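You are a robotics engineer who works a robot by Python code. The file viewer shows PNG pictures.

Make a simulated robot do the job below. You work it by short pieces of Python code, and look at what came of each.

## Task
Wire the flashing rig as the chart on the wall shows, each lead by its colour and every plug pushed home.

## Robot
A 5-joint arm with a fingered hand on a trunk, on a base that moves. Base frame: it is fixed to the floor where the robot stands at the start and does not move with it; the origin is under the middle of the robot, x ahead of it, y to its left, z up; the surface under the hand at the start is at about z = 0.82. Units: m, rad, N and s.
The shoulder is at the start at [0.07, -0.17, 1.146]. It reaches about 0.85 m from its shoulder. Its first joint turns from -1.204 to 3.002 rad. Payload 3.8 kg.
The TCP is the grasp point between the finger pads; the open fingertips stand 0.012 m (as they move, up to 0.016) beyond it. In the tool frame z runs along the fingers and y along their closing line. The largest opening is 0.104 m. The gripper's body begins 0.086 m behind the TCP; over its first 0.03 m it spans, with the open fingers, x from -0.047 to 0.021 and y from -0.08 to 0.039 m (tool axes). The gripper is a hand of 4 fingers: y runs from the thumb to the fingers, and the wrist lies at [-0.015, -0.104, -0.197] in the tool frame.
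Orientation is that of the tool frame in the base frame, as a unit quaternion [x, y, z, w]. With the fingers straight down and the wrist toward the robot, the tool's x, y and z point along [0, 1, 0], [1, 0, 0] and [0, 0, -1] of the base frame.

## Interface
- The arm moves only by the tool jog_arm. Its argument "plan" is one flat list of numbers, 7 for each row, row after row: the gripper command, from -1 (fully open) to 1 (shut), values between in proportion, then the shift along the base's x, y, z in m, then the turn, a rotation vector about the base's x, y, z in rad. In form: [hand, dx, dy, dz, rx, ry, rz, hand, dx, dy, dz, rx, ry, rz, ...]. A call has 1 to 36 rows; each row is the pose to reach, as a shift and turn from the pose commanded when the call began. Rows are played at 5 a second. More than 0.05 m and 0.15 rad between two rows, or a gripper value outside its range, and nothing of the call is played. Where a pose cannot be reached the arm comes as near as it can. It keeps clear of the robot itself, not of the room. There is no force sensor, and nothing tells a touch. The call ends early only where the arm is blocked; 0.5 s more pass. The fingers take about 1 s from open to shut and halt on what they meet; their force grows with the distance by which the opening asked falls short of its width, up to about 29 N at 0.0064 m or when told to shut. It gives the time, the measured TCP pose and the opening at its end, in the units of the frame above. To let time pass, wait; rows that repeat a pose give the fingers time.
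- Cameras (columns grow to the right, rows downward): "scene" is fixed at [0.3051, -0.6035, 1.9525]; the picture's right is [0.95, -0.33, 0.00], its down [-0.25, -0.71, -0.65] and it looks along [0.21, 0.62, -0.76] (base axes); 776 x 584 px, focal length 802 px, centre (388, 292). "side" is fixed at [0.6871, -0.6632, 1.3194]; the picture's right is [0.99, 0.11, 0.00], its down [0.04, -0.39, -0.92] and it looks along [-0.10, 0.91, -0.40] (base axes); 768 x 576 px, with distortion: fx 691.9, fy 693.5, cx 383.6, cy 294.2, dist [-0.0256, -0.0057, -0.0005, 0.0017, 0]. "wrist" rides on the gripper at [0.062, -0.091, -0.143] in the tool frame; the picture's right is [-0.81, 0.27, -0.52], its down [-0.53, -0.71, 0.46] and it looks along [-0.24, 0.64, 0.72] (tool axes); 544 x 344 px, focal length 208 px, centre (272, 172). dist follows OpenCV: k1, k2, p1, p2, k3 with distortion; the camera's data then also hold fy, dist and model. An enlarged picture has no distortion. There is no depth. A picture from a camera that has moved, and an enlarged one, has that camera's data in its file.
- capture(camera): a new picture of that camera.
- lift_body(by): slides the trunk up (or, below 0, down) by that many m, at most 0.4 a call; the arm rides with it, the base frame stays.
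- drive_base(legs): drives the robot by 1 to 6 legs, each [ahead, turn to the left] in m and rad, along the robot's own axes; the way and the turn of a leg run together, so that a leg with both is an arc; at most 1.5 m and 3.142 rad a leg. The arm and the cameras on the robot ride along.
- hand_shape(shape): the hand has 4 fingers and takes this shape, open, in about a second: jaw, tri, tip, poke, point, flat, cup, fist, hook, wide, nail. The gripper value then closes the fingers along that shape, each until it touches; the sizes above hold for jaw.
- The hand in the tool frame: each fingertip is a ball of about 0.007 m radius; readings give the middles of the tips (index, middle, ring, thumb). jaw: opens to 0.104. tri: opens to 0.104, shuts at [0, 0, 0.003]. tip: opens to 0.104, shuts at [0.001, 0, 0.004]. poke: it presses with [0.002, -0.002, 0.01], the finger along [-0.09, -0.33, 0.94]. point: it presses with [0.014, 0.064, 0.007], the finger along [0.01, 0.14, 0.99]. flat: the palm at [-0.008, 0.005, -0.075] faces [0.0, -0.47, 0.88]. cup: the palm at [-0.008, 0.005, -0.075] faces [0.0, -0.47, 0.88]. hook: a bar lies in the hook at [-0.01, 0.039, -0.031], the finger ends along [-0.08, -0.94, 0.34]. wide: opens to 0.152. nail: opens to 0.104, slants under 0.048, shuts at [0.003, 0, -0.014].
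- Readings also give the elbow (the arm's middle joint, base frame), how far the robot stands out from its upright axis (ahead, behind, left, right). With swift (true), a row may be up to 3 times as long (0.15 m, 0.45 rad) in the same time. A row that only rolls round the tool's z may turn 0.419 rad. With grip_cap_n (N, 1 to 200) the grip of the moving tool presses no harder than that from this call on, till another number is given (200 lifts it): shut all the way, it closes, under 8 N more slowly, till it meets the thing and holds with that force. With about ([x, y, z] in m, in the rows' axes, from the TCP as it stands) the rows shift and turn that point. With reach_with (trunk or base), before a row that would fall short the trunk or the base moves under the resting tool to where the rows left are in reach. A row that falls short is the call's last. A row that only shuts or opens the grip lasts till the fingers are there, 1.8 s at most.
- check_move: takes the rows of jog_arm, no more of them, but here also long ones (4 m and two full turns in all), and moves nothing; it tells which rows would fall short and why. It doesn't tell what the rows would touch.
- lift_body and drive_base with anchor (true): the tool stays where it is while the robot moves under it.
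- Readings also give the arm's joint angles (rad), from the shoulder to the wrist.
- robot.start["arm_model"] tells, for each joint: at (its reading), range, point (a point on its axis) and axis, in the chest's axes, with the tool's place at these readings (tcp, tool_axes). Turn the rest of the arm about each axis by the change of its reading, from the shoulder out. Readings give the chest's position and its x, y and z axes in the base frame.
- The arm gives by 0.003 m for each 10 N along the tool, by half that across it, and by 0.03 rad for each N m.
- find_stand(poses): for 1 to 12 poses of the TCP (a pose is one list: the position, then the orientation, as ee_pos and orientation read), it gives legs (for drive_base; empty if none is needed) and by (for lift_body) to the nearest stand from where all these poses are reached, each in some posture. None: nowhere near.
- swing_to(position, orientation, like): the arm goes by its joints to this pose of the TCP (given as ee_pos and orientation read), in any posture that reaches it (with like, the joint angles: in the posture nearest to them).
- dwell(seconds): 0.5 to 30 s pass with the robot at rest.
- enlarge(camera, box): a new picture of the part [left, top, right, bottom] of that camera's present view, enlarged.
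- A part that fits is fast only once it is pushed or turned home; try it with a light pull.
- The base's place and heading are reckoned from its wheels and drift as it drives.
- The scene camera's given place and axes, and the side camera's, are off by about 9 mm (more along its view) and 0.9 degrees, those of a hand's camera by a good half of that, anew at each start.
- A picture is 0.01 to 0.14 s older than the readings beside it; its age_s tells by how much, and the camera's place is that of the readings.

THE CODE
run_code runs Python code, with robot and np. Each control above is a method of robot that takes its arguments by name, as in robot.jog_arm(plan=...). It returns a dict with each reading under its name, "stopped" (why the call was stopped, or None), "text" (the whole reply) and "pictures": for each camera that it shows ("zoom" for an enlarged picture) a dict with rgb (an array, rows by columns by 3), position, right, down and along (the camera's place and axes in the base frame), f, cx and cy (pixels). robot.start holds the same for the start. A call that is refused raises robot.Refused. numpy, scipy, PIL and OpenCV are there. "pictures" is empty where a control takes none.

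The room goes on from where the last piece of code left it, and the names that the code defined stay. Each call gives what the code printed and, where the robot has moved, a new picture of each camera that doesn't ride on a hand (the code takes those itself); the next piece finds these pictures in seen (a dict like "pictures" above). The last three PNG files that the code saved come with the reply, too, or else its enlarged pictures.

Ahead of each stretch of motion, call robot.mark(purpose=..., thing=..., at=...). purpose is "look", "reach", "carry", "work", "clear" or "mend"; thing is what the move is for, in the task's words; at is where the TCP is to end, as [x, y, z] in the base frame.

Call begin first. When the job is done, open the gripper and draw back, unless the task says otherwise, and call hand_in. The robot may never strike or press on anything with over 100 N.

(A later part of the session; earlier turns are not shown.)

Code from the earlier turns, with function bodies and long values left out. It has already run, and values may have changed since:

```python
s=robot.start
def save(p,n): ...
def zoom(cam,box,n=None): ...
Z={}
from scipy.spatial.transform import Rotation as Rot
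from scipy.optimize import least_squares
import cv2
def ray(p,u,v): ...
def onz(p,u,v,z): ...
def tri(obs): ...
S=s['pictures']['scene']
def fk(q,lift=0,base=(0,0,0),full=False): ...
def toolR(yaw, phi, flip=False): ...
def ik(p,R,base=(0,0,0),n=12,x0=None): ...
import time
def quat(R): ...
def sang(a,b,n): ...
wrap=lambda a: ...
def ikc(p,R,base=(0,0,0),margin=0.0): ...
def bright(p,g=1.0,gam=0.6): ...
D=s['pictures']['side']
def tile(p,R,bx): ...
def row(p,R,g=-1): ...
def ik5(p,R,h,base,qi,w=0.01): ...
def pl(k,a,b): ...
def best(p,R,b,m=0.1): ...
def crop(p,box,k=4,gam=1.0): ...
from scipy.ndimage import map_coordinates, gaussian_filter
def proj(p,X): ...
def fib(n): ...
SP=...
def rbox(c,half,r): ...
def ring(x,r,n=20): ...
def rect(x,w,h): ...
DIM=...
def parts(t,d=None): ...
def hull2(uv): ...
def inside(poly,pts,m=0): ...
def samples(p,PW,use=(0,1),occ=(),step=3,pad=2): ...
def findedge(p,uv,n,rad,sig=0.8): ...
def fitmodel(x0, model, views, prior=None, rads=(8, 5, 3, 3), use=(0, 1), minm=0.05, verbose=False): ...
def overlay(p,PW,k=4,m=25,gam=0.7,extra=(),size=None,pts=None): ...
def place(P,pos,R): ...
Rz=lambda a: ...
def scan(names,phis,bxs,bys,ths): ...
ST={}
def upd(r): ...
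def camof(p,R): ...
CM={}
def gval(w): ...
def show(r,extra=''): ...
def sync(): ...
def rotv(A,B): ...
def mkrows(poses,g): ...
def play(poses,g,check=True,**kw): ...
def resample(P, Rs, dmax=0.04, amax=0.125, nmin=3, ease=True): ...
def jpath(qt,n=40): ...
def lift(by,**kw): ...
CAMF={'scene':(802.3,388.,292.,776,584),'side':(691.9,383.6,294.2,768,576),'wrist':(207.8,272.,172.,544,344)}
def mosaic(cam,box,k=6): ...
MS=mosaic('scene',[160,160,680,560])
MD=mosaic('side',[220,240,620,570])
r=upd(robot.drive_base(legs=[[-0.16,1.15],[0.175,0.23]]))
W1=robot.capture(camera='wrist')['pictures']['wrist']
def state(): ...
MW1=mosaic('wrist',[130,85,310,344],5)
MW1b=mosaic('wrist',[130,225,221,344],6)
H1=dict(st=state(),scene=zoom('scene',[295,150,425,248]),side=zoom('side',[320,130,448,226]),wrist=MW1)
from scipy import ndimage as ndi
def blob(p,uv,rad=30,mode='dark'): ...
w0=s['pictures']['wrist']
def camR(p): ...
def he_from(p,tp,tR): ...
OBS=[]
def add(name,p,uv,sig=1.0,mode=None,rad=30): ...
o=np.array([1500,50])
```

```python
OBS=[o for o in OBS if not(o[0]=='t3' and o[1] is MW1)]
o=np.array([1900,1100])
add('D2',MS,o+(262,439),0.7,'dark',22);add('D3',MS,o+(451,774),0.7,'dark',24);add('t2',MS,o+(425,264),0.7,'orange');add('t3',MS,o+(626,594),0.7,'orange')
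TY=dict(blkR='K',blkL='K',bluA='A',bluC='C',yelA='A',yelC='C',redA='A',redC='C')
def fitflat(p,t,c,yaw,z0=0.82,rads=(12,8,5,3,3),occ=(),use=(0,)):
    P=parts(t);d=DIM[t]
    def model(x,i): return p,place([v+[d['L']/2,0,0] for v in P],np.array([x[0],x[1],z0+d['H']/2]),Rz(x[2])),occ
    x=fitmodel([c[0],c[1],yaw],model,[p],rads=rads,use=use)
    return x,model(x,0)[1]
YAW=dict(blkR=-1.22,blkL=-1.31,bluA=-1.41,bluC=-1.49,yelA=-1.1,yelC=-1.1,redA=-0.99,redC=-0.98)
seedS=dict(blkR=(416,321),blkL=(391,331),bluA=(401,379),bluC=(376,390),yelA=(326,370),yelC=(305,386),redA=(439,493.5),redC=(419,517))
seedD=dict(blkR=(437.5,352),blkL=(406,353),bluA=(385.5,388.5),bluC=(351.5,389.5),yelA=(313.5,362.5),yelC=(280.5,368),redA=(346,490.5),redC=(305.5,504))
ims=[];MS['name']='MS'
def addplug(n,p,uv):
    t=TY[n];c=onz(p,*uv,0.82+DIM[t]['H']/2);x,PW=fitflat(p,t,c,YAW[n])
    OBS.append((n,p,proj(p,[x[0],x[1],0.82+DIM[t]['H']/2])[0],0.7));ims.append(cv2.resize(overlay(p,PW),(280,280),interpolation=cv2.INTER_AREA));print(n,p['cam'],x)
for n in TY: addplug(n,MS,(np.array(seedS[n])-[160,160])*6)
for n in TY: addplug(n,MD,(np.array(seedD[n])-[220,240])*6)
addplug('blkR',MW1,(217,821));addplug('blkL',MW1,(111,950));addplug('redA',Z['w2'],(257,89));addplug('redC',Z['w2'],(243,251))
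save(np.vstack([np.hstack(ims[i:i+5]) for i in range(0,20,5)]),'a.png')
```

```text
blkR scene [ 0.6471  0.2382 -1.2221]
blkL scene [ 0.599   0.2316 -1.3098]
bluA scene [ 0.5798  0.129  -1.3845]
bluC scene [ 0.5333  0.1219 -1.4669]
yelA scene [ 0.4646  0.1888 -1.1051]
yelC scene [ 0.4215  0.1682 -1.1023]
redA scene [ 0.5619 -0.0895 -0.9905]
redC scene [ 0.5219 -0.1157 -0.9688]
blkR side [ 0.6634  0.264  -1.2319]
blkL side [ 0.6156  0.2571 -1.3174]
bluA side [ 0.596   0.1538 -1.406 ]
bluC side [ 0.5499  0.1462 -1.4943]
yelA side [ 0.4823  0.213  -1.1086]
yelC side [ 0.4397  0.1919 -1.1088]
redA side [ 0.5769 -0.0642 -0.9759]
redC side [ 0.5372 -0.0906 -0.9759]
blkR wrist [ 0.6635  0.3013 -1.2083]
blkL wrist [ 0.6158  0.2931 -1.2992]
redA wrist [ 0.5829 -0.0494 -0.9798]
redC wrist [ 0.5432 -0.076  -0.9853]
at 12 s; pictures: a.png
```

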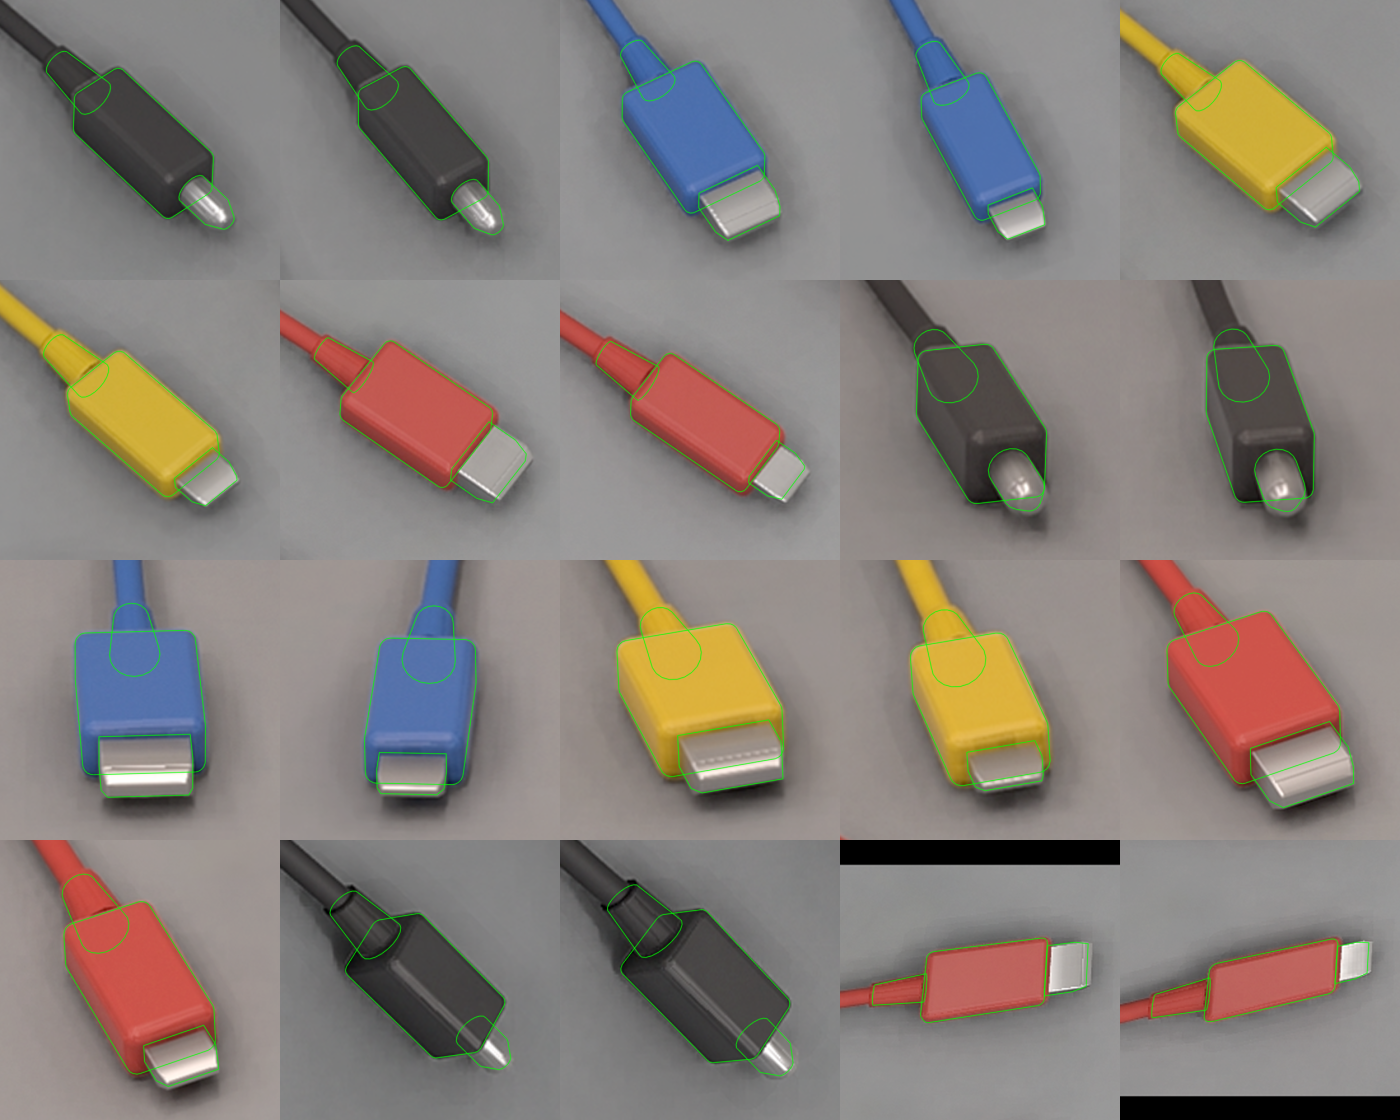

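```python
HEp=np.array([0.062,-0.091,-0.143]);HER=Rot.from_matrix((he_from(w0,np.array(s['ee_pos']),Rot.from_quat(s['orientation']).as_matrix())[1]+he_from(MW1,H1['st']['p'],H1['st']['R'])[1])/2).as_matrix()
ex=lambda v:Rot.from_rotvec(v).as_matrix()
POSE={'H0':dict(p=np.array(s['ee_pos']),R=Rot.from_quat(s['orientation']).as_matrix(),tips=np.array([[0.0014,0.0575,0.0032],[-0.0093,-0.0041,-0.0415],[-0.0244,-0.0072,-0.0494],[-0.0006,-0.059,0.0024]]),stand=0),'H1':dict(H1['st'],stand=1)}
TIPO=[('H1',0,H1['scene'],(425,352)),('H1',3,H1['scene'],(325,444)),('H1',2,H1['scene'],(279,248)),('H1',0,H1['side'],(500,401)),('H1',3,H1['side'],(352,446)),('H1',2,H1['side'],(332,181)),('H1',0,MW1,(716,527)),
      ('H0',0,Z['ts'],(553,480)),('H0',3,Z['ts'],(174,457)),('H0',2,Z['ts'],(333,358)),('H0',3,Z['tc'],(87,468)),('H0',2,Z['tc'],(354,378))]
NOM={'scene':(np.array(S['position']),camR(S)),'side':(np.array(D['position']),camR(D))}
PAR={'scene':np.zeros(6),'side':np.zeros(6),'he':np.zeros(6),'st1':np.zeros(3),'z0':np.array([0.82]),'nH0':np.zeros(6),'nH1':np.zeros(6)}
PIV=np.array([0.62,0.15,0])
def o2w(P,k,p,R=None):
    if k==0: return (p,R) if R is not None else p
    x=P['st%d'%k];B=Rz(x[2]);pp=B@(p-PIV)+PIV+[x[0],x[1],0]
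    return (pp,B@R) if R is not None else pp
def w2o(P,k,p,R=None):
    x=P['st%d'%k];B=Rz(-x[2]);pp=B@(p-PIV-[x[0],x[1],0])+PIV
    return (pp,B@R) if R is not None else pp
def hand(P,n):
    h=POSE[n];e=P['n'+n];return o2w(P,h['stand'],h['p']+e[:3],ex(e[3:])@h['R'])
def camw(P,p):
    if p['cam']=='wrist':
        hp,hR=hand(P,p['pose']);c=hp+hR@(HEp+P['he'][:3]);R=hR@ex(P['he'][3:])@HER
    else:
        c,R=NOM[p['cam']];e=P[p['cam']];c=c+R@e[:3];R=ex(e[3:])@R
    return dict(p,position=c,right=R[:,0],down=R[:,1],along=R[:,2])
def tipsig(i): return 0.0005 if i in(0,3) else 0.002
def bares(P,detail=False):
    r=[];cc={};lab=[]
    def C(p):
        k=id(p)
        if k not in cc: cc[k]=camw(P,p)
        return cc[k]
    for n,p,uv,sg in OBS: r.append((proj(C(p),P['X'+n])[0]-uv)/sg);lab.append((n,p['cam'],p.get('pose')))
    for h,i,p,uv in TIPO:
        hp,hR=hand(P,h);X=hp+hR@(POSE[h]['tips'][i]+P['t%s%d'%(h,i)]);r.append((proj(C(p),X)[0]-uv)/1.5);lab.append((h,i,p['cam']))
    if detail: return [(l,v.round(1)) for l,v in zip(lab,r)]
    for k,v in P.items():
        if k in('scene','side'): r.append(v/np.array([.006,.006,.01,.01,.01,.01]))
        elif k=='he': r.append(v/np.array([.0035,.0035,.0035,.006,.006,.006]))
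        elif k.startswith('st'): r.append(v/np.array([.04,.04,.04]))
        elif k.startswith('nH'): r.append(v/np.array([.0008,.0008,.0008,.003,.003,.003]))
        elif k.startswith('tH'): r.append(v/tipsig(int(k[-1])))
        elif k[1:5] in TY and k[0]=='X': r.append([(v[2]-P['z0'][0]-DIM[TY[k[1:5]]]['H']/2)/0.00015])
    r.append([(P['z0'][0]-0.82)/0.005])
    r+=[f(P) for f in EXTRA]
    return np.concatenate(r)
EXTRA=[]
def solve(P,free=None):
    for n in set(o[0] for o in OBS):
        if 'X'+n not in P:
            ob=[(camw(P,o[1]),*o[2]) for o in OBS if o[0]==n];P['X'+n]=onz(*ob[0],0.85) if n[:4] not in TY else onz(*ob[0],0.824)
    for h,i,p,uv in TIPO: P.setdefault('t%s%d'%(h,i),np.zeros(3))
    for h in POSE: P.setdefault('n'+h,np.zeros(6))
    ks=free or list(P);sz=np.cumsum([0]+[len(P[k]) for k in ks])
    def un(x): return dict(P,**{k:x[sz[i]:sz[i+1]] for i,k in enumerate(ks)})
    x=np.concatenate([P[k] for k in ks])
    r=least_squares(lambda x:bares(un(x)),x,x_scale=0.001,max_nfev=25)
    r=least_squares(lambda x:bares(un(x)),r.x,x_scale=0.001,loss='soft_l1',f_scale=2,max_nfev=25)
    P.update(un(r.x));cov=np.linalg.inv(r.jac.T@r.jac);sd=np.sqrt(np.diag(cov));solve.sd={k:sd[sz[i]:sz[i+1]] for i,k in enumerate(ks)};print('cost',r.cost,len(r.fun),len(r.x))
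t0=time.time();solve(PAR);print(time.time()-t0)
for k in sorted(PAR): print(k,PAR[k],solve.sd[k]*1000)
print([x for x in bares(PAR,True) if np.abs(x[1]).max()>1.5])
```

```text
cost 38.92206295733013 196 109
8.25310230255127
XA [0.7361 0.3192 0.8646] [2.3743 3.1876 1.289 ]
XB [0.7373 0.269  0.8647] [2.1888 2.903  1.2849]
XC [0.7384 0.2187 0.8648] [2.0097 2.6216 1.2924]
XD1 [0.741  0.1181 0.8644] [1.6758 2.0742 1.302 ]
XD2 [0.7434 0.0126 0.8648] [1.3901 1.554  1.3217]
XD3 [ 0.7455 -0.0933  0.8661] [1.2159 1.2026 1.4236]
XPWR [0.7347 0.3775 0.8645] [2.5954 3.5186 1.3015]
XSUP [0.7323 0.4696 0.865 ] [2.961  4.0434 1.4037]
XblkL [0.6185 0.2766 0.8248] [2.1604 2.9617 1.4488]
XblkR [0.6669 0.2837 0.8248] [2.1886 2.9897 1.4494]
XbluA [0.599  0.1715 0.8238] [1.7831 2.3441 1.4535]
XbluC [0.5522 0.1638 0.8234] [1.8233 2.3283 1.4539]
XredA [ 0.5807 -0.0504  0.8238] [1.1752 1.236  1.45  ]
XredC [ 0.5405 -0.0771  0.8234] [1.2374 1.1959 1.45  ]
Xt1 [0.7862 0.1293 0.9091] [1.7993 2.1588 1.0887]
Xt2 [0.7887 0.0238 0.9092] [1.5219 1.6459 1.0976]
Xt3 [ 0.7912 -0.0818  0.9092] [1.3475 1.2793 1.1089]
XyelA [0.4832 0.2317 0.8238] [2.213  2.7942 1.4545]
XyelC [0.4399 0.2103 0.8234] [2.2768 2.7309 1.455 ]
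he [-0.0027 -0.0036 -0.0042  0.0038  0.001   0.0058] [0.906  1.0708 1.0683 3.4366 2.5427 3.9714]
nH0 [-0.0003 -0.0001  0.0001 -0.0002 -0.0027 -0.0026] [0.8149 0.7964 0.647  2.3838 2.7332 3.13  ]
nH1 [ 0.     -0.     -0.0002 -0.001   0.0044 -0.0001] [0.7998 0.7998 0.6547 2.3633 2.9378 2.9929]
scene [ 0.0102 -0.0029  0.022   0.0232 -0.0054  0.004 ] [3.2614 2.6762 6.182  2.0767 2.1959 4.2757]
side [ 0.01   -0.0065  0.0013  0.0018  0.0024  0.0048] [2.4662 1.1385 3.535  1.1166 1.683  4.3878]
st1 [ 0.0015 -0.0107 -0.0213] [2.4012 3.4483 4.9087]
tH00 [ 0.0001 -0.     -0.0002] [0.4862 0.4511 0.4542]
tH02 [0.0005 0.002  0.0015] [0.7979 0.6297 0.8378]
tH03 [ 0.0001 -0.0006  0.    ] [0.4431 0.5429 0.4462]
tH10 [0.     0.0001 0.0002] [0.4266 0.3946 0.3885]
tH12 [-0.0004  0.0005 -0.0018] [1.0471 0.633  0.6004]
tH13 [-0.0002  0.0002  0.    ] [0.4634 0.4068 0.3878]
z0 [0.8197] [1.4471]
[(('C', 'side', None), array([-0.3,  4.3])), (('D1', 'side', None), array([ 0.1, -2.3])), (('D3', 'side', None), array([-0.9,  2.1])), (('H0', 3, 'side'), array([-1.6,  1.2])), (('H0', 3, 'scene'), array([ 2.2, -1.7]))]
at 12 s; pictures: none, as the robot has not moved
```

```python
SOCK=['SUP','PWR','A','B','C','D1','D2','D3']
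OBS=[o for o in OBS if not(o[0]=='C' and o[1] is MD)]
EXTRA[:]=[lambda P:(lambda z:(z-z.mean())/0.0001)(np.array([P['X'+k][2] for k in SOCK])),lambda P:(lambda z:(z-z.mean())/0.0001)(np.array([P['X'+k][2] for k in('t1','t2','t3')]))]
solve(PAR)
SX=np.array([PAR['X'+k] for k in SOCK]);cf=np.polyfit(SX[:,1],SX[:,0],1);print(cf,(SX[:,0]-np.polyval(cf,SX[:,1]))*1000,SX[:,2]-PAR['z0'],np.diff(SX[:,1]),PAR['z0'],PAR['st1'])
STAND=1
PLUG={}
def measure_flat(n,views,c=None,yaw=None,occ=(),rads=(10,6,4,3),show_=None):
    t=TY[n];d=DIM[t];P=[v+[d['L']/2,0,0] for v in parts(t)];cams=[camw(PAR,v) for v in views]
    c=PLUG[n][0] if c is None else c;yaw=PLUG[n][1] if yaw is None else yaw;z=PAR['z0'][0]+d['H']/2
    def model(x,i): return cams[i],place(P,np.array([x[0],x[1],z]),Rz(x[2])),occ
    x=fitmodel([c[0],c[1],yaw],model,views,rads=rads,use=(0,))
    PLUG[n]=(np.array([x[0],x[1],z]),x[2])
    if show_: save(np.hstack([overlay(cams[i],model(x,i)[1]) for i in range(len(views))]),show_)
    return PLUG[n]
for n in TY: print(n,measure_flat(n,[MS,MD],PAR['X'+n],YAW[n]))
CT=np.array([0.0004,-0.0003,0.0032])
def pickpose(n,phi,back=0.0035,hz=0.008):
    c,yaw=PLUG[n];pin=c-back*np.array([np.cos(yaw),np.sin(yaw),0]);pin[2]=PAR['z0'][0]+hz
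    R=toolR(yaw,phi);return w2o(PAR,STAND,pin-R@CT,R)
def faceyaw():
    SX=np.array([PAR['X'+k] for k in SOCK]);return -np.arctan(np.polyfit(SX[:,1],SX[:,0],1)[0])
def nomins(k,phi,out=0.0):
    yaw=faceyaw();R=toolR(yaw,phi);pin=PAR['X'+k]-(0.0157+out)*np.array([np.cos(yaw),np.sin(yaw),0])+[0,0,0.003];return w2o(PAR,STAND,pin-R@CT,R)
def fm(o): return None if o is None else (o['q'].round(2).tolist(),round(float(o['h']),3))
for phi in (0.6,0.68,0.76):
    for n,k in [('blkR','SUP'),('blkL','PWR'),('bluA','A'),('bluC','D1'),('yelA','C'),('yelC','D2')]:
        print(phi,n,fm(best(*pickpose(n,phi),ST['base'],0.03)),k,fm(best(*nomins(k,phi),ST['base'],0.03)),fm(best(*nomins(k,phi,0.02),ST['base'],0.03)))
```

```text
cost 35.95419589886352 205 109
[-0.0241  0.7436] [ 0.0321 -0.0065 -0.0154 -0.0309 -0.007   0.0237 -0.0027  0.0067] [0.045  0.0449 0.0449 0.0449 0.0449 0.0449 0.045  0.045 ] [-0.0923 -0.0582 -0.0502 -0.0503 -0.1006 -0.1054 -0.1054] [0.8197] [ 0.0015 -0.0109 -0.0211]
blkR (array([0.6668, 0.2833, 0.8248]), np.float64(-1.2208644211707023))
blkL (array([0.6183, 0.2762, 0.8248]), np.float64(-1.3041951931976985))
bluA (array([0.5988, 0.1716, 0.8239]), np.float64(-1.3873186174240544))
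bluC (array([0.5519, 0.164 , 0.8235]), np.float64(-1.4888435209301438))
yelA (array([0.483 , 0.2319, 0.8239]), np.float64(-1.0916168824766808))
yelC (array([0.4397, 0.2104, 0.8235]), np.float64(-1.0933497622448067))
redA (array([ 0.5806, -0.0503,  0.8239]), np.float64(-0.956255850654919))
redC (array([ 0.5404, -0.0771,  0.8235]), np.float64(-0.960013805003123))
0.6 blkR ([0.14, 0.86, 1.12, -1.28, 0.67], 0.134) SUP ([-0.93, 2.07, 1.02, 0.21, 1.52], -0.045) ([-0.93, 2.05, 1.13, 0.1, 1.5], -0.021)
0.6 blkL ([0.04, 0.85, 1.32, -1.47, 0.8], 0.133) PWR ([-0.83, 1.78, 1.15, 0.11, 1.21], 0.033) ([-0.82, 1.74, 1.24, 0.02, 1.18], 0.052)
0.6 bluA ([-0.22, 0.82, 1.24, -1.28, 1.05], 0.225) A ([-0.77, 1.59, 1.13, 0.13, 1.02], 0.081) ([-0.75, 1.54, 1.21, 0.06, 0.97], 0.101)
0.6 bluC ([-0.28, 0.79, 1.39, -1.45, 1.16], 0.224) D1 ([-0.62, 1.16, 0.65, 0.59, 0.56], 0.191) ([-0.6, 1.09, 0.68, 0.55, 0.5], 0.22)
0.6 yelA ([-0.44, 0.91, 1.99, -1.67, 1.03], 0.124) C ([-0.68, 1.31, 0.96, 0.3, 0.73], 0.155) ([-0.66, 1.25, 1.0, 0.25, 0.66], 0.18)
0.6 yelC ([-0.55, 0.94, 2.19, -1.81, 1.13], 0.101) D2 ([-0.61, 1.12, 0.26, 0.97, 0.52], 0.162) ([-0.58, 1.05, 0.29, 0.93, 0.45], 0.197)
0.68 blkR ([0.15, 0.91, 1.24, -1.43, 0.61], 0.084) SUP ([-0.92, 2.05, 1.1, 0.07, 1.46], -0.038) ([-0.91, 2.04, 1.2, -0.03, 1.44], -0.018)
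0.68 blkL ([0.06, 0.9, 1.42, -1.63, 0.73], 0.084) PWR ([-0.79, 1.74, 1.22, -0.01, 1.12], 0.035) ([-0.77, 1.7, 1.3, -0.09, 1.08], 0.052)
0.68 bluA ([-0.22, 0.85, 1.32, -1.41, 1.0], 0.195) A ([-0.71, 1.52, 1.19, 0.03, 0.89], 0.087) ([-0.69, 1.47, 1.25, -0.04, 0.83], 0.107)
0.68 bluC ([-0.27, 0.81, 1.45, -1.58, 1.1], 0.196) D1 ([-0.52, 1.08, 0.6, 0.56, 0.41], 0.212) ([-0.49, 1.01, 0.6, 0.55, 0.34], 0.241)
0.68 yelA ([-0.4, 0.94, 2.05, -1.8, 0.96], 0.091) C ([-0.59, 1.22, 0.95, 0.24, 0.56], 0.173) ([-0.56, 1.15, 0.98, 0.2, 0.49], 0.2)
0.68 yelC ([-0.49, 0.96, 2.24, -1.95, 1.04], 0.07) D2 ([-0.52, 1.06, 0.21, 0.96, 0.39], 0.18) ([-0.49, 1.0, 0.21, 0.94, 0.33], 0.212)
0.76 blkR ([0.17, 0.97, 1.35, -1.59, 0.52], 0.025) SUP ([-0.9, 2.04, 1.17, -0.06, 1.39], -0.037) ([-0.89, 2.03, 1.27, -0.15, 1.38], -0.02)
0.76 blkL ([0.11, 0.96, 1.51, -1.78, 0.63], 0.026) PWR ([-0.73, 1.69, 1.28, -0.11, 1.0], 0.034) ([-0.71, 1.65, 1.36, -0.19, 0.96], 0.05)
0.76 bluA ([-0.22, 0.89, 1.39, -1.53, 0.95], 0.162) A ([-0.63, 1.44, 1.22, -0.06, 0.73], 0.094) ([-0.59, 1.37, 1.28, -0.12, 0.65], 0.116)
0.76 bluC ([-0.26, 0.85, 1.51, -1.7, 1.04], 0.164) D1 ([-0.4, 1.0, 0.5, 0.58, 0.25], 0.231) ([-0.36, 0.94, 0.47, 0.59, 0.17], 0.26)
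0.76 yelA ([-0.36, 0.97, 2.1, -1.94, 0.89], 0.056) C ([-0.47, 1.11, 0.89, 0.22, 0.37], 0.197) ([-0.42, 1.02, 0.88, 0.22, 0.27], 0.229)
0.76 yelC None D2 ([-0.41, 1.02, 0.12, 0.97, 0.27], 0.19) ([-0.38, 0.96, 0.1, 0.97, 0.2], 0.219)
at 12 s; pictures: none, as the robot has not moved
```

```python
PHI=0.70;UP=np.array([0,0,1.])
pk,Rk=pickpose('blkR',PHI);o=best(pk,Rk,ST['base'],0.03);print(pk,fm(o))
dh=ST['h']-o['h']
def jgo(p,R,g,qi=None,**kw):
    qt,e,er=ik5(p,R,ST['h'],ST['base'],ST['q'] if qi is None else qi);P,Rs=jpath(qt);P=np.array(P)
    print('goal q',qt,'res',e,er,'min z',P[:,2].min().round(4),'max x',P[:,0].max().round(3))
    assert np.abs(e).max()<5e-4
    poses=resample(P,Rs);return play(poses,np.linspace(CM.get('g',g),g,len(poses)+1)[1:],**kw)
CM['g']=gval(0.026)
robot.mark(purpose='reach',thing='black lead plug',at=pk.tolist())
jgo(pk+dh*UP,Rk,gval(0.024),o['q'])
p_before=CM['p'].copy();R_before=CM['R'].copy()
def lift(by,**kw):
    r=upd(robot.lift_body(by=float(by),**kw))
    if not kw.get('anchor'): CM['p']=CM['p']+by*UP
    show(r,'err mm %s rot %s'%(((ST['p']-CM['p'])*1000).round(1),rotv(ST['R'],CM['R']).round(4)));return r
lift(-(dh-0.022))
def zat(cam,X,pose=None,k=6):
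    f,cx,cy,W,H=CAMF[cam]
    base=dict(cam=cam,f=f,cx=cx,cy=cy,pose=pose)
    if cam=='side': base.update(fy=693.5,dist=D['dist'])
    u,v=proj(camw(PAR,base),X)[0];tw,th=int(np.ceil(W/k)),int(np.ceil(H/k))
    x0=int(np.clip(u-tw/2,0,W-tw));y0=int(np.clip(v-th/2,0,H-th));p=zoom(cam,[x0,y0,x0+tw,y0+th]);p['cam']=cam;p['pose']=pose;return p
def newpose():
    n='H%d'%len(POSE);POSE[n]=dict(state(),stand=STAND,cm=(CM['p'].copy(),CM['R'].copy()));PAR['n'+n]=np.zeros(6);return n
hn=newpose();hp,hR=hand(PAR,hn);X=hp-0.01*UP
H2=dict(scene=zat('scene',X),side=zat('side',X),wrist=zat('wrist',X,hn,4))
H2['wfull']=robot.capture(camera='wrist')['pictures']['wrist'];H2['wfull'].update(cam='wrist',pose=hn)
def tipw(hn,i): hp,hR=hand(PAR,hn);return hp+hR@POSE[hn]['tips'][i]
TR={0:0.0071,1:.007,2:.007,3:0.008}
def balls(hn,ids=(0,3)): return [tipw(hn,i)+TR[i]*SP for i in ids]
def plugw(n): c,yaw=PLUG[n];t=TY[n];return place([v+[DIM[t]['L']/2,0,0] for v in parts(t)],c,Rz(yaw))
save(np.hstack([overlay(camw(PAR,H2[k]),plugw('blkR')+balls(hn)) for k in('scene','side','wrist')]),'a.png');save(crop(H2['wfull'],[0,0,544,344],2,0.7),'b.png')
```

```text
[0.6607 0.3001 0.8304] ([0.15, 0.93, 1.27, -1.47, 0.59], 0.07)
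goal q [ 0.1495  0.9276  1.2671 -1.4733  0.5896] res [-0. -0.  0.] [0. 0. 0.] min z 0.9229 max x 0.661
t 14.4 p [0.6599, 0.2993, 0.9223] gap 0.0244 q [ 0.145  0.927  1.272 -1.473  0.593] h 0.1635 base [-0.0753  0.0803  1.38  ] stopped None err mm [-0.8 -0.8 -0.6] rot [-0.0011  0.0013  0.0025]
t 15.8 p [0.6611, 0.3004, 0.8525] gap 0.0244 q [ 0.147  0.927  1.271 -1.473  0.592] h 0.0929 base [-0.0763  0.0807  1.38  ] stopped None err mm [0.4 0.3 0.1] rot [0.002  0.0015 0.0011]
at 16 s; pictures: scene, side, a.png, b.png
```

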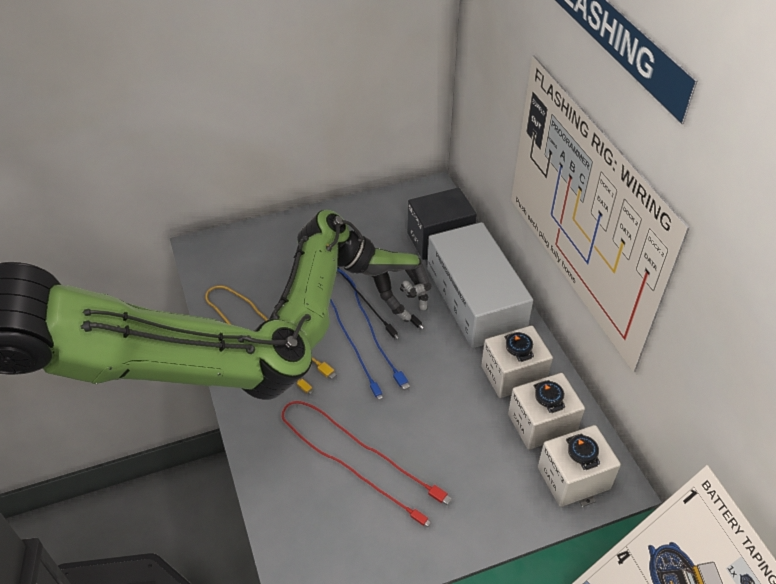

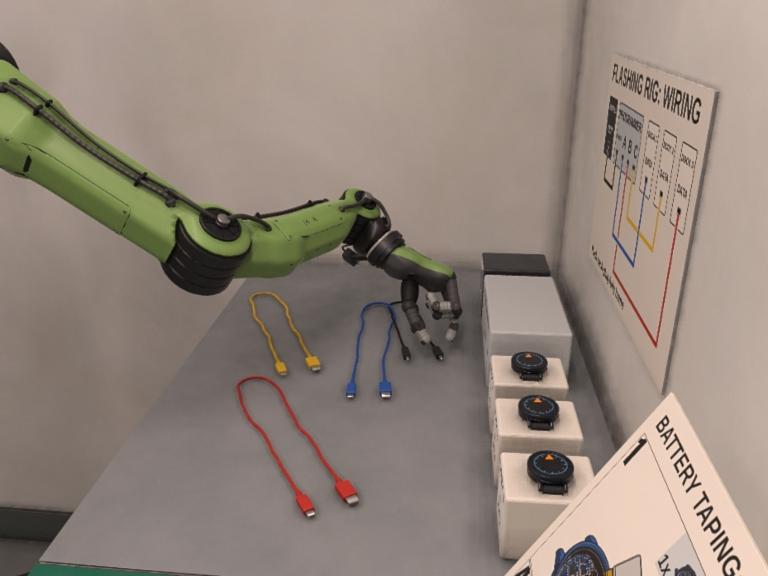

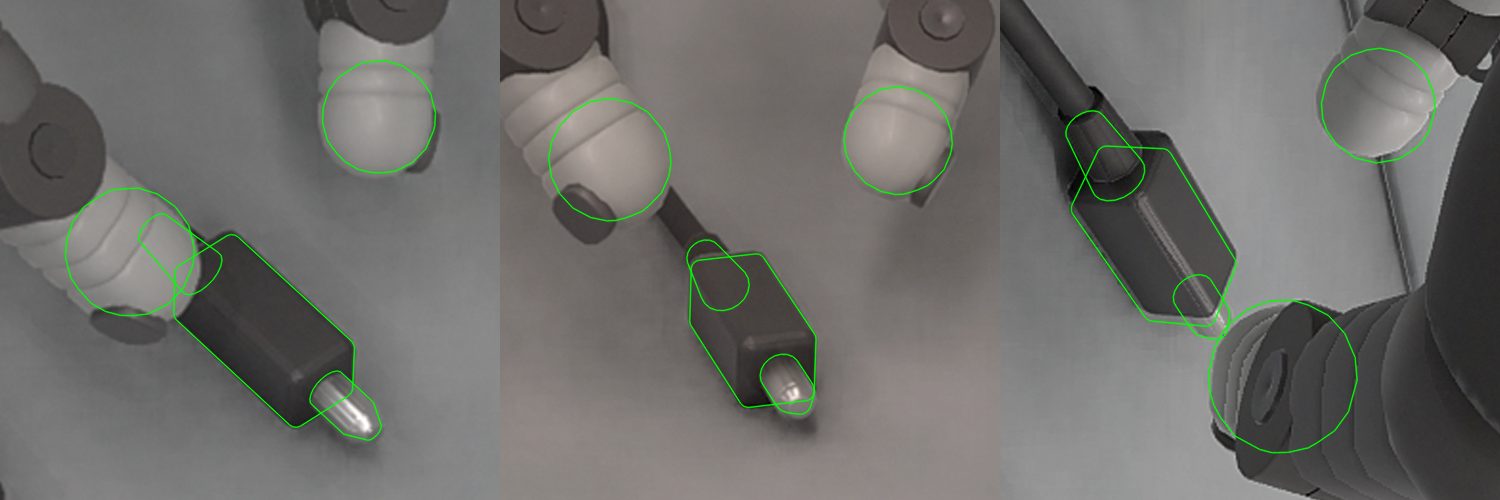

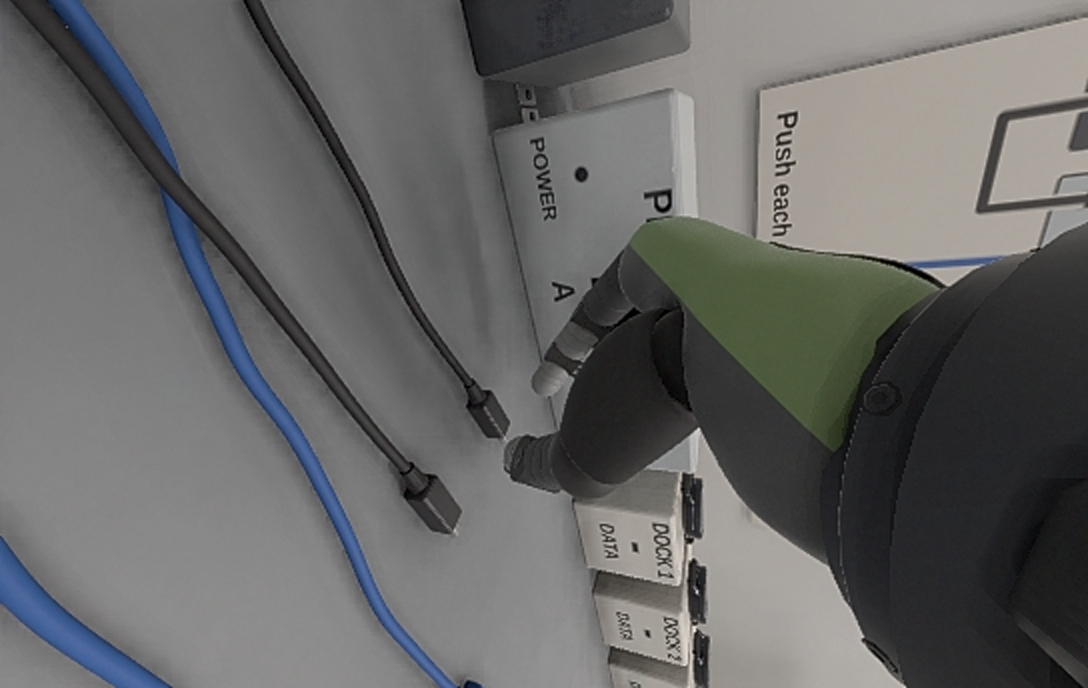

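```python
FAX={0:np.array([0,-0.38,0.92]),3:np.array([0,0.42,0.9])}
def fitball(p,hn,i,fitr=False,occ=()):
    hp,hR=hand(PAR,hn);c=camw(PAR,p);X=tipw(hn,i);ax=hR@FAX[i]/np.linalg.norm(FAX[i]);out=hR@np.array([0,1. if i==0 else -1.,0]);out-=ax*(out@ax);out/=np.linalg.norm(out)
    d=X-c['position'];d/=np.linalg.norm(d);e1=np.cross(d,[0.3,0.2,1]);e1/=np.linalg.norm(e1);e2=np.cross(d,e1)
    a=np.linspace(0,2*np.pi,90,endpoint=False);circ=np.outer(np.cos(a),e1)+np.outer(np.sin(a),e2)
    def model(x,_):
        Y=X+x[0]*e1+x[1]*e2;r=TR[i]+x[2]
        oc=[np.vstack([Y-ax*0.007+0.0085*SP,Y-ax*0.03+0.009*SP])-0*d,np.vstack([Y+out*(r)+ax*0.002+0.003*SP,Y+out*r-ax*0.002+0.003*SP])]+list(occ)
        return c,[Y+r*circ],oc
    x=fitmodel([0,0,0],model,[p],prior=lambda x:np.array([x[0]/0.002,x[1]/0.002,x[2]/(0.001 if fitr else 0.00003)]),rads=(8,5,3,3),use=(0,),minm=0.02)
    Y=X+x[0]*e1+x[1]*e2;return proj(c,Y)[0],x,overlay(c,model(x,0)[1],pts=np.vstack([o[5] for o in fitmodel.OB]))
ims=[];new=[]
for hh,H in (('H1',H1),('H2',H2)):
    for k in ('scene','side','wrist'):
        for i in (0,3):
            if k=='wrist' and i==3: continue
            uv,x,im=fitball(H[k],hh,i,True);print(hh,k,i,uv,x*1000);ims.append(cv2.resize(im,(300,300)));new.append((hh,i,H[k],uv))
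save(np.vstack([np.hstack(ims[:5]),np.hstack(ims[5:])]),'a.png')
```

```text
H1 scene 0 [424.9699 351.7065] [ 0.1067 -0.1372  0.0253]
H1 scene 3 [324.8633 443.1405] [ 0.3985 -0.5511 -0.5526]
H1 side 0 [500.6578 399.2638] [ 0.5805 -0.2276  0.1854]
H1 side 3 [350.2709 445.9293] [-0.239  -0.0623  0.2313]
H1 wrist 0 [714.6183 526.7223] [-0.1233  0.2883 -0.2904]
H2 scene 0 [443.5058 259.0722] [-0.2659  0.4117  0.1202]
H2 scene 3 [344.6312 319.8035] [ 1.3632  1.4394 -0.1815]
H2 side 0 [460.8476 266.4343] [-0.605   0.3509 -0.5062]
H2 side 3 [315.4052 283.212 ] [ 0.8769  1.6611 -0.3934]
H2 wrist 0 [326.7615 115.7336] [-0.8202  0.5656 -0.2033]
at 16 s; pictures: a.png
```

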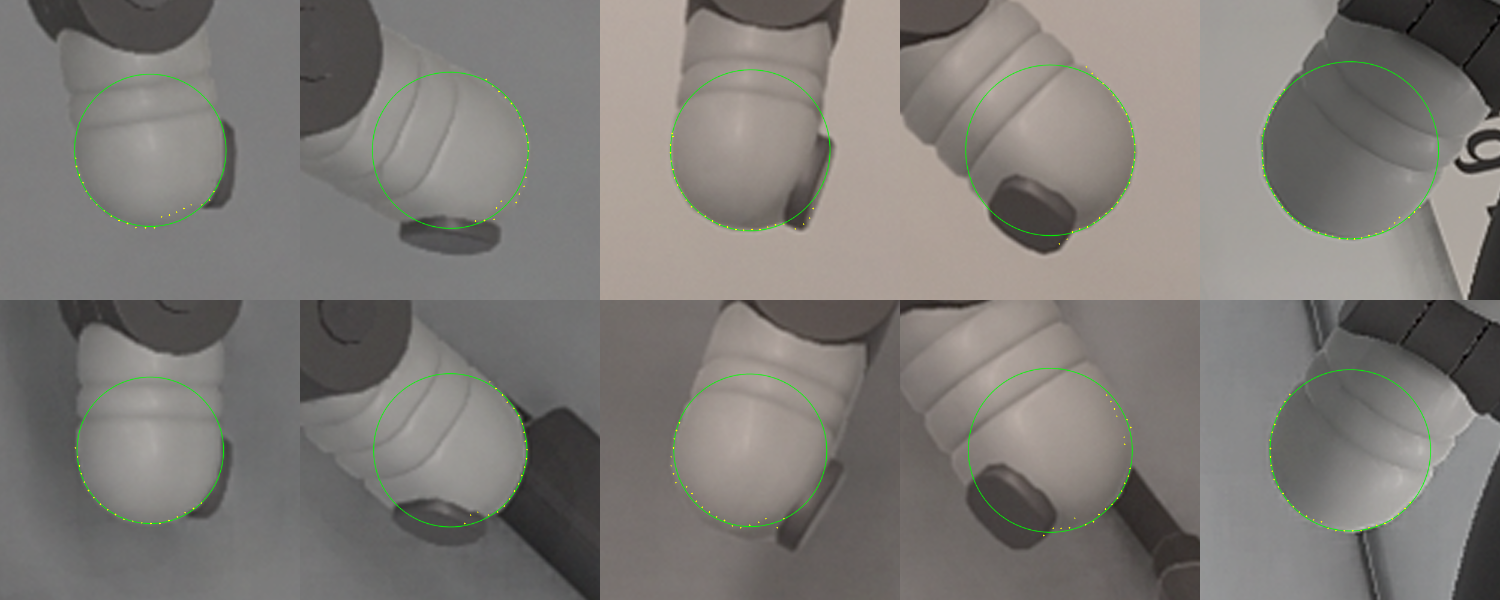

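```python
TIPO[:]=[t for t in TIPO if not(t[0]=='H1' and t[1] in(0,3))]
def addballs(hh,H,ks=('scene','side','wrist')):
    for k in ks:
        for i in (0,3):
            if k=='wrist' and i==3: continue
            uv,x,im=fitball(H[k],hh,i);TIPO.append((hh,i,H[k],uv))
addballs('H1',H1);addballs('H2',H2)
def addsock(k,hn,zk=4):
    p=zat('wrist',PAR['X'+k],hn,zk);c=camw(PAR,p);uv=proj(c,PAR['X'+k])[0]
    sz=np.linalg.norm(proj(c,PAR['X'+k]+[0,0.006,0])[0]-uv)
    g=gaussian_filter(p['rgb'].astype(float).mean(2),1.5);r=12;u,v=int(uv[0]),int(uv[1]);w=g[v-r:v+r+1,u-r:u+r+1];j=np.unravel_index(w.argmin(),w.shape)
    e=blob(p,(u-r+j[1],v-r+j[0]),int(2.2*sz)+8);OBS.append((k,p,e,0.7));print(k,uv,e);return p
for k in ('PWR','D1','D2'): addsock(k,'H2')
def addplugw(n,p):
    c=camw(PAR,p);t=TY[n];x,PW=fitflat(c,t,PLUG[n][0],PLUG[n][1],PAR['z0'][0]);OBS.append((n,p,proj(c,[x[0],x[1],PAR['z0'][0]+DIM[t]['H']/2])[0],1.0));return overlay(c,PW)
a=addplugw('blkR',H2['wrist']);b=addplugw('blkL',zat('wrist',PLUG['blkL'][0],'H2',4));save(np.hstack([a,b]),'a.png')
solve(PAR)
for k in ('he','st1','z0','nH0','nH1','nH2','scene','side','tH20','tH23'): print(k,PAR[k],solve.sd[k]*1000)
print([x for x in bares(PAR,True) if np.abs(x[1]).max()>1.5])
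for n in TY: measure_flat(n,[MS,MD],PAR['X'+n],YAW[n])
hp,hR=hand(PAR,'H2');print('tips above table',[(tipw('H2',i)+hR@PAR['tH2%d'%i])[2]-PAR['z0'][0]-TR[i] for i in (0,3)])
print(PLUG['blkR'],pickpose('blkR',PHI)[0],CM['p'],POSE['H2']['p']+PAR['nH2'][:3])
```

```text
PWR [274.1406 176.0167] [274.1115 168.586 ]
D1 [273.5221 174.0132] [273.8321 170.5156]
D2 [274.4325 237.4835] [274.7351 234.679 ]
cost 53.793821941584476 237 121
he [-0.0036 -0.0037 -0.0037  0.0043  0.0023  0.004 ] [0.7112 0.7998 0.7683 2.984  1.9567 3.4935]
st1 [ 0.0005 -0.0113 -0.0223] [2.0109 2.2598 4.2499]
z0 [0.8197] [0.8088]
nH0 [-0.0003 -0.0001 -0.      0.0004 -0.003  -0.003 ] [0.8171 0.7958 0.5756 2.1619 2.6702 3.2097]
nH1 [-0.0001  0.0006  0.     -0.0009  0.0036  0.0006] [0.6457 0.6673 0.5906 2.0064 2.4137 2.1787]
nH2 [ 0.0001 -0.0006 -0.     -0.0005  0.0012 -0.0002] [0.6456 0.6675 0.6614 1.8931 2.5915 2.2171]
scene [ 0.0113 -0.0026  0.0223  0.0234 -0.0047  0.0049] [3.1298 2.1393 4.1742 1.4565 2.0522 4.1105]
side [ 0.0108 -0.0061  0.0015  0.0019  0.0032  0.006 ] [2.3936 0.9578 2.4193 0.789  1.5569 4.1557]
tH20 [ 0.0005 -0.0002 -0.0003] [0.4161 0.3687 0.381 ]
tH23 [-0.0005  0.0007 -0.0001] [0.5524 0.5098 0.4314]
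[(('D1', 'side', None), array([ 0. , -2.8])), (('D3', 'side', None), array([0. , 4.4])), (('H0', 3, 'side'), array([-1.6,  1.2])), (('H0', 3, 'scene'), array([ 2.1, -2. ])), (('H2', 3, 'scene'), array([ 0.4, -3.5])), (('H2', 3, 'side'), array([-3.3,  3. ]))]
tips above table [np.float64(0.022411076521709587), np.float64(0.02288007485779698)]
(array([0.6662, 0.2832, 0.8248]), np.float64(-1.2215563836393355)) [0.6608 0.3004 0.8304] [0.6607 0.3001 0.8524] [0.6612 0.2998 0.8525]
at 16 s; pictures: a.png
```

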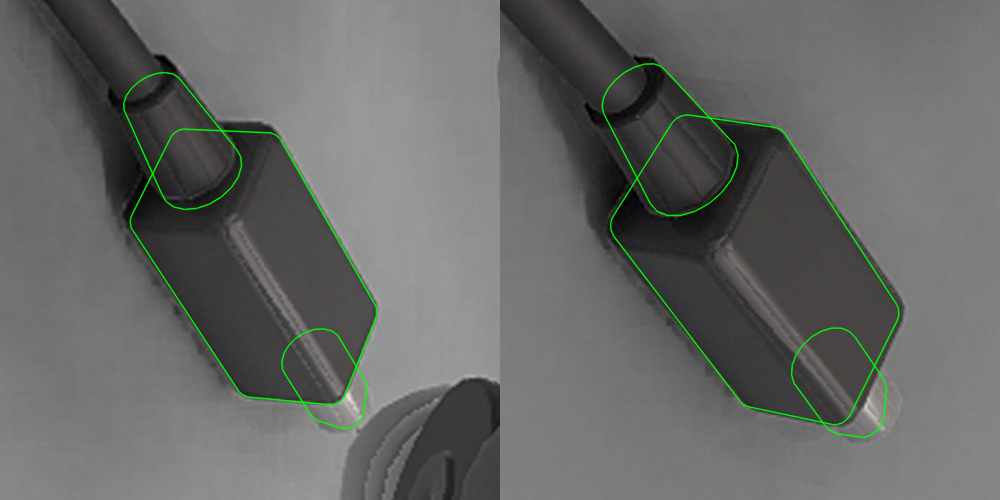

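```python
robot.mark(purpose='reach',thing='black lead plug',at=pk.tolist())
lift(-0.0223)
hold=lambda n:[(CM['p'].copy(),CM['R'].copy())]*n
play(hold(3),[gval(0.015),gval(0.008),1.0],check=False)
print(ST['r']['fingertips'])
def look(X=None,wk=5,off=None):
    hn=newpose();hp,hR=hand(PAR,hn);X=hp+hR@CT if X is None else X
    return hn,dict(scene=zat('scene',X),side=zat('side',X),wrist=zat('wrist',X,hn,wk))
hn,H3=look()
save(np.hstack([overlay(camw(PAR,H3[k]),plugw('blkR')+balls(hn)) for k in('scene','side','wrist')]),'a.png')
```

```text
t 16.7 p [0.6599, 0.3001, 0.8307] gap 0.0243 q [ 0.145  0.927  1.269 -1.47   0.593] h 0.0728 base [-0.0763  0.08    1.38  ] stopped None err mm [-0.8 -0.   0.6] rot [ 0.001  -0.0001  0.0015]
t 18.0 p [0.6597, 0.3, 0.8302] gap 0.0152 q [ 0.145  0.925  1.269 -1.47   0.595] h 0.0728 base [-0.0761  0.0802  1.38  ] stopped None err mm [-1.  -0.1  0.1] rot [ 0.001  -0.0001  0.0015]
[[0.0028, 0.0094, 0.0018], [-0.0076, -0.0038, -0.0565], [-0.025, -0.0056, -0.0646], [0.0001, -0.009, 0.0004]]
at 18 s; pictures: scene, side, a.png
```

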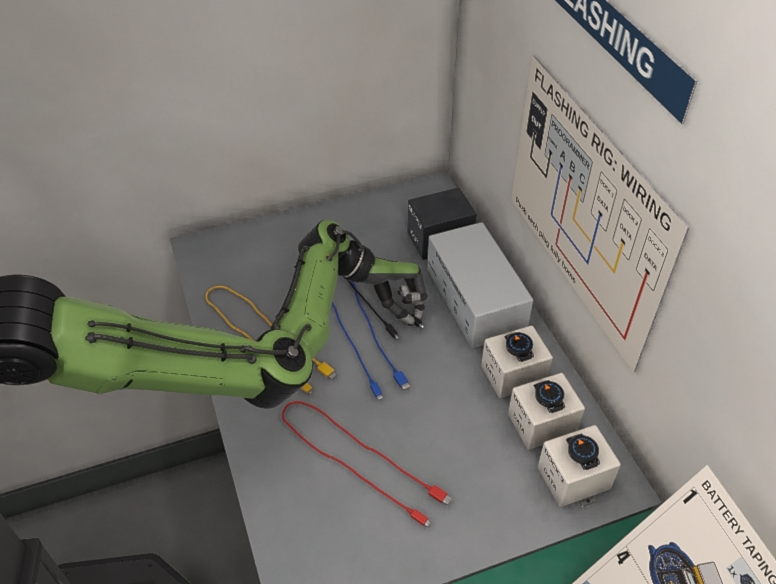

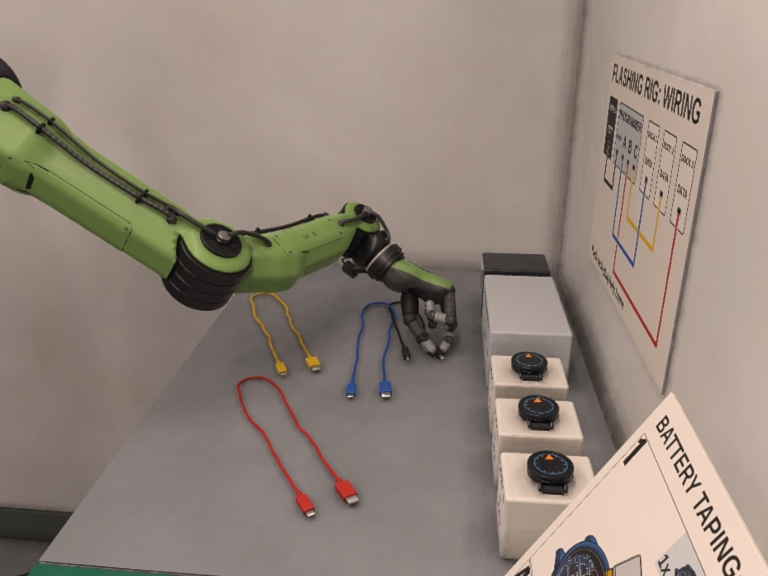

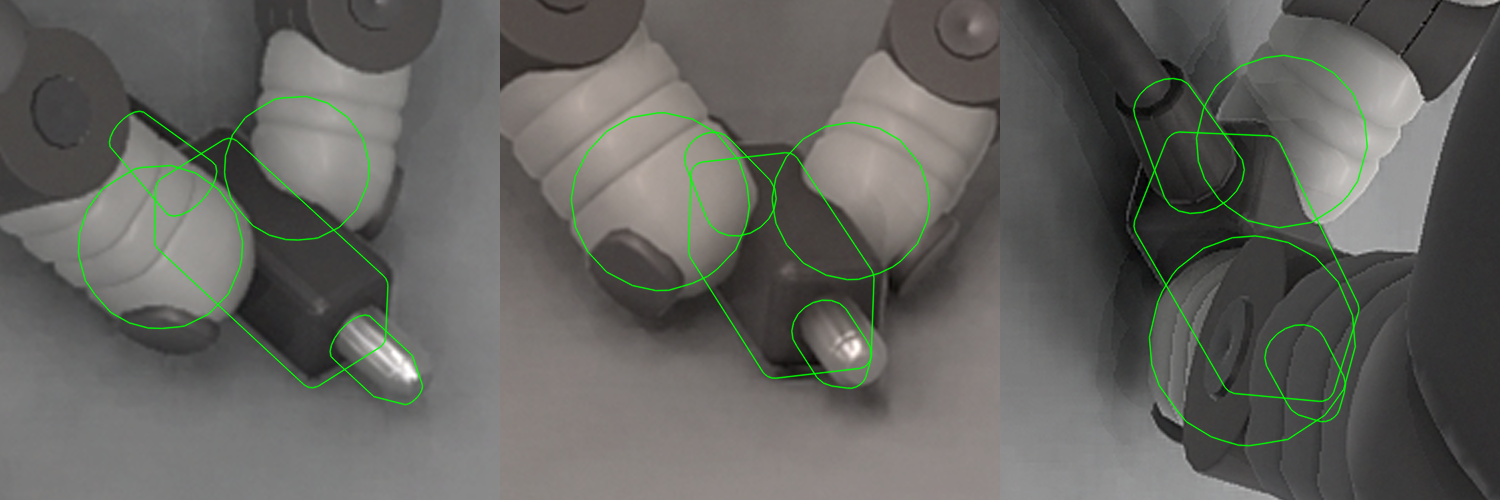

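```python
def raw(p,X,size=200,k=3.5,gam=0.6,PW=None):
    c=camw(PAR,p);uv=proj(c,X)[0];M=np.array([[k,0,-(uv[0]-size/2)*k],[0,k,-(uv[1]-size/2)*k]]);N=int(size*k)
    im=cv2.warpAffine((255*(p['rgb']/255.)**gam).astype(np.uint8),M,(N,N),flags=cv2.INTER_CUBIC)
    for v in PW or []:
        u=proj(c,v);q=u[hull2(u)]*k+M[:,2];cv2.polylines(im,[np.round(q*16).astype(np.int32)],True,(0,255,0),1,cv2.LINE_AA,4)
    return im
hp,hR=hand(PAR,hn);X=hp+hR@CT
save(np.hstack([raw(H3[k],X) for k in('scene','side')]),'a.png');save(raw(H3['wrist'],X,280,3),'b.png');print(ST['r']['text'])
```

```text
t: 18.0
ee_pos: [0.6597, 0.3, 0.8302]
orientation: [0.53, 0.776, -0.193, 0.283]
finger_gap: 0.0152
shape: tip
fingertips: [[0.0028, 0.0094, 0.0018], [-0.0076, -0.0038, -0.0565], [-0.025, -0.0056, -0.0646], [0.0001, -0.009, 0.0004]]
joint angles: [0.145, 0.925, 0.0, 1.269, 0.0, -1.47, 0.595]
elbow: [0.3807, 0.1214, 1.0219]
joints allow a turn about the tool's z of: [0.0, 0.0]
trunk travel left (down, up): [-0.668, 0.272]
robot x, y, heading: [-0.0773, 0.0786, 1.379]
stands out: [0.449, 0.272, 0.309, 0.71]
chest position: [-0.0763, 0.079, 1.2185]
chest axes: [[0.1896, 0.9819, 0.0002], [-0.9819, 0.1896, -0.0002], [-0.0002, -0.0002, 1.0]]
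at 18 s; pictures: a.png, b.png
```

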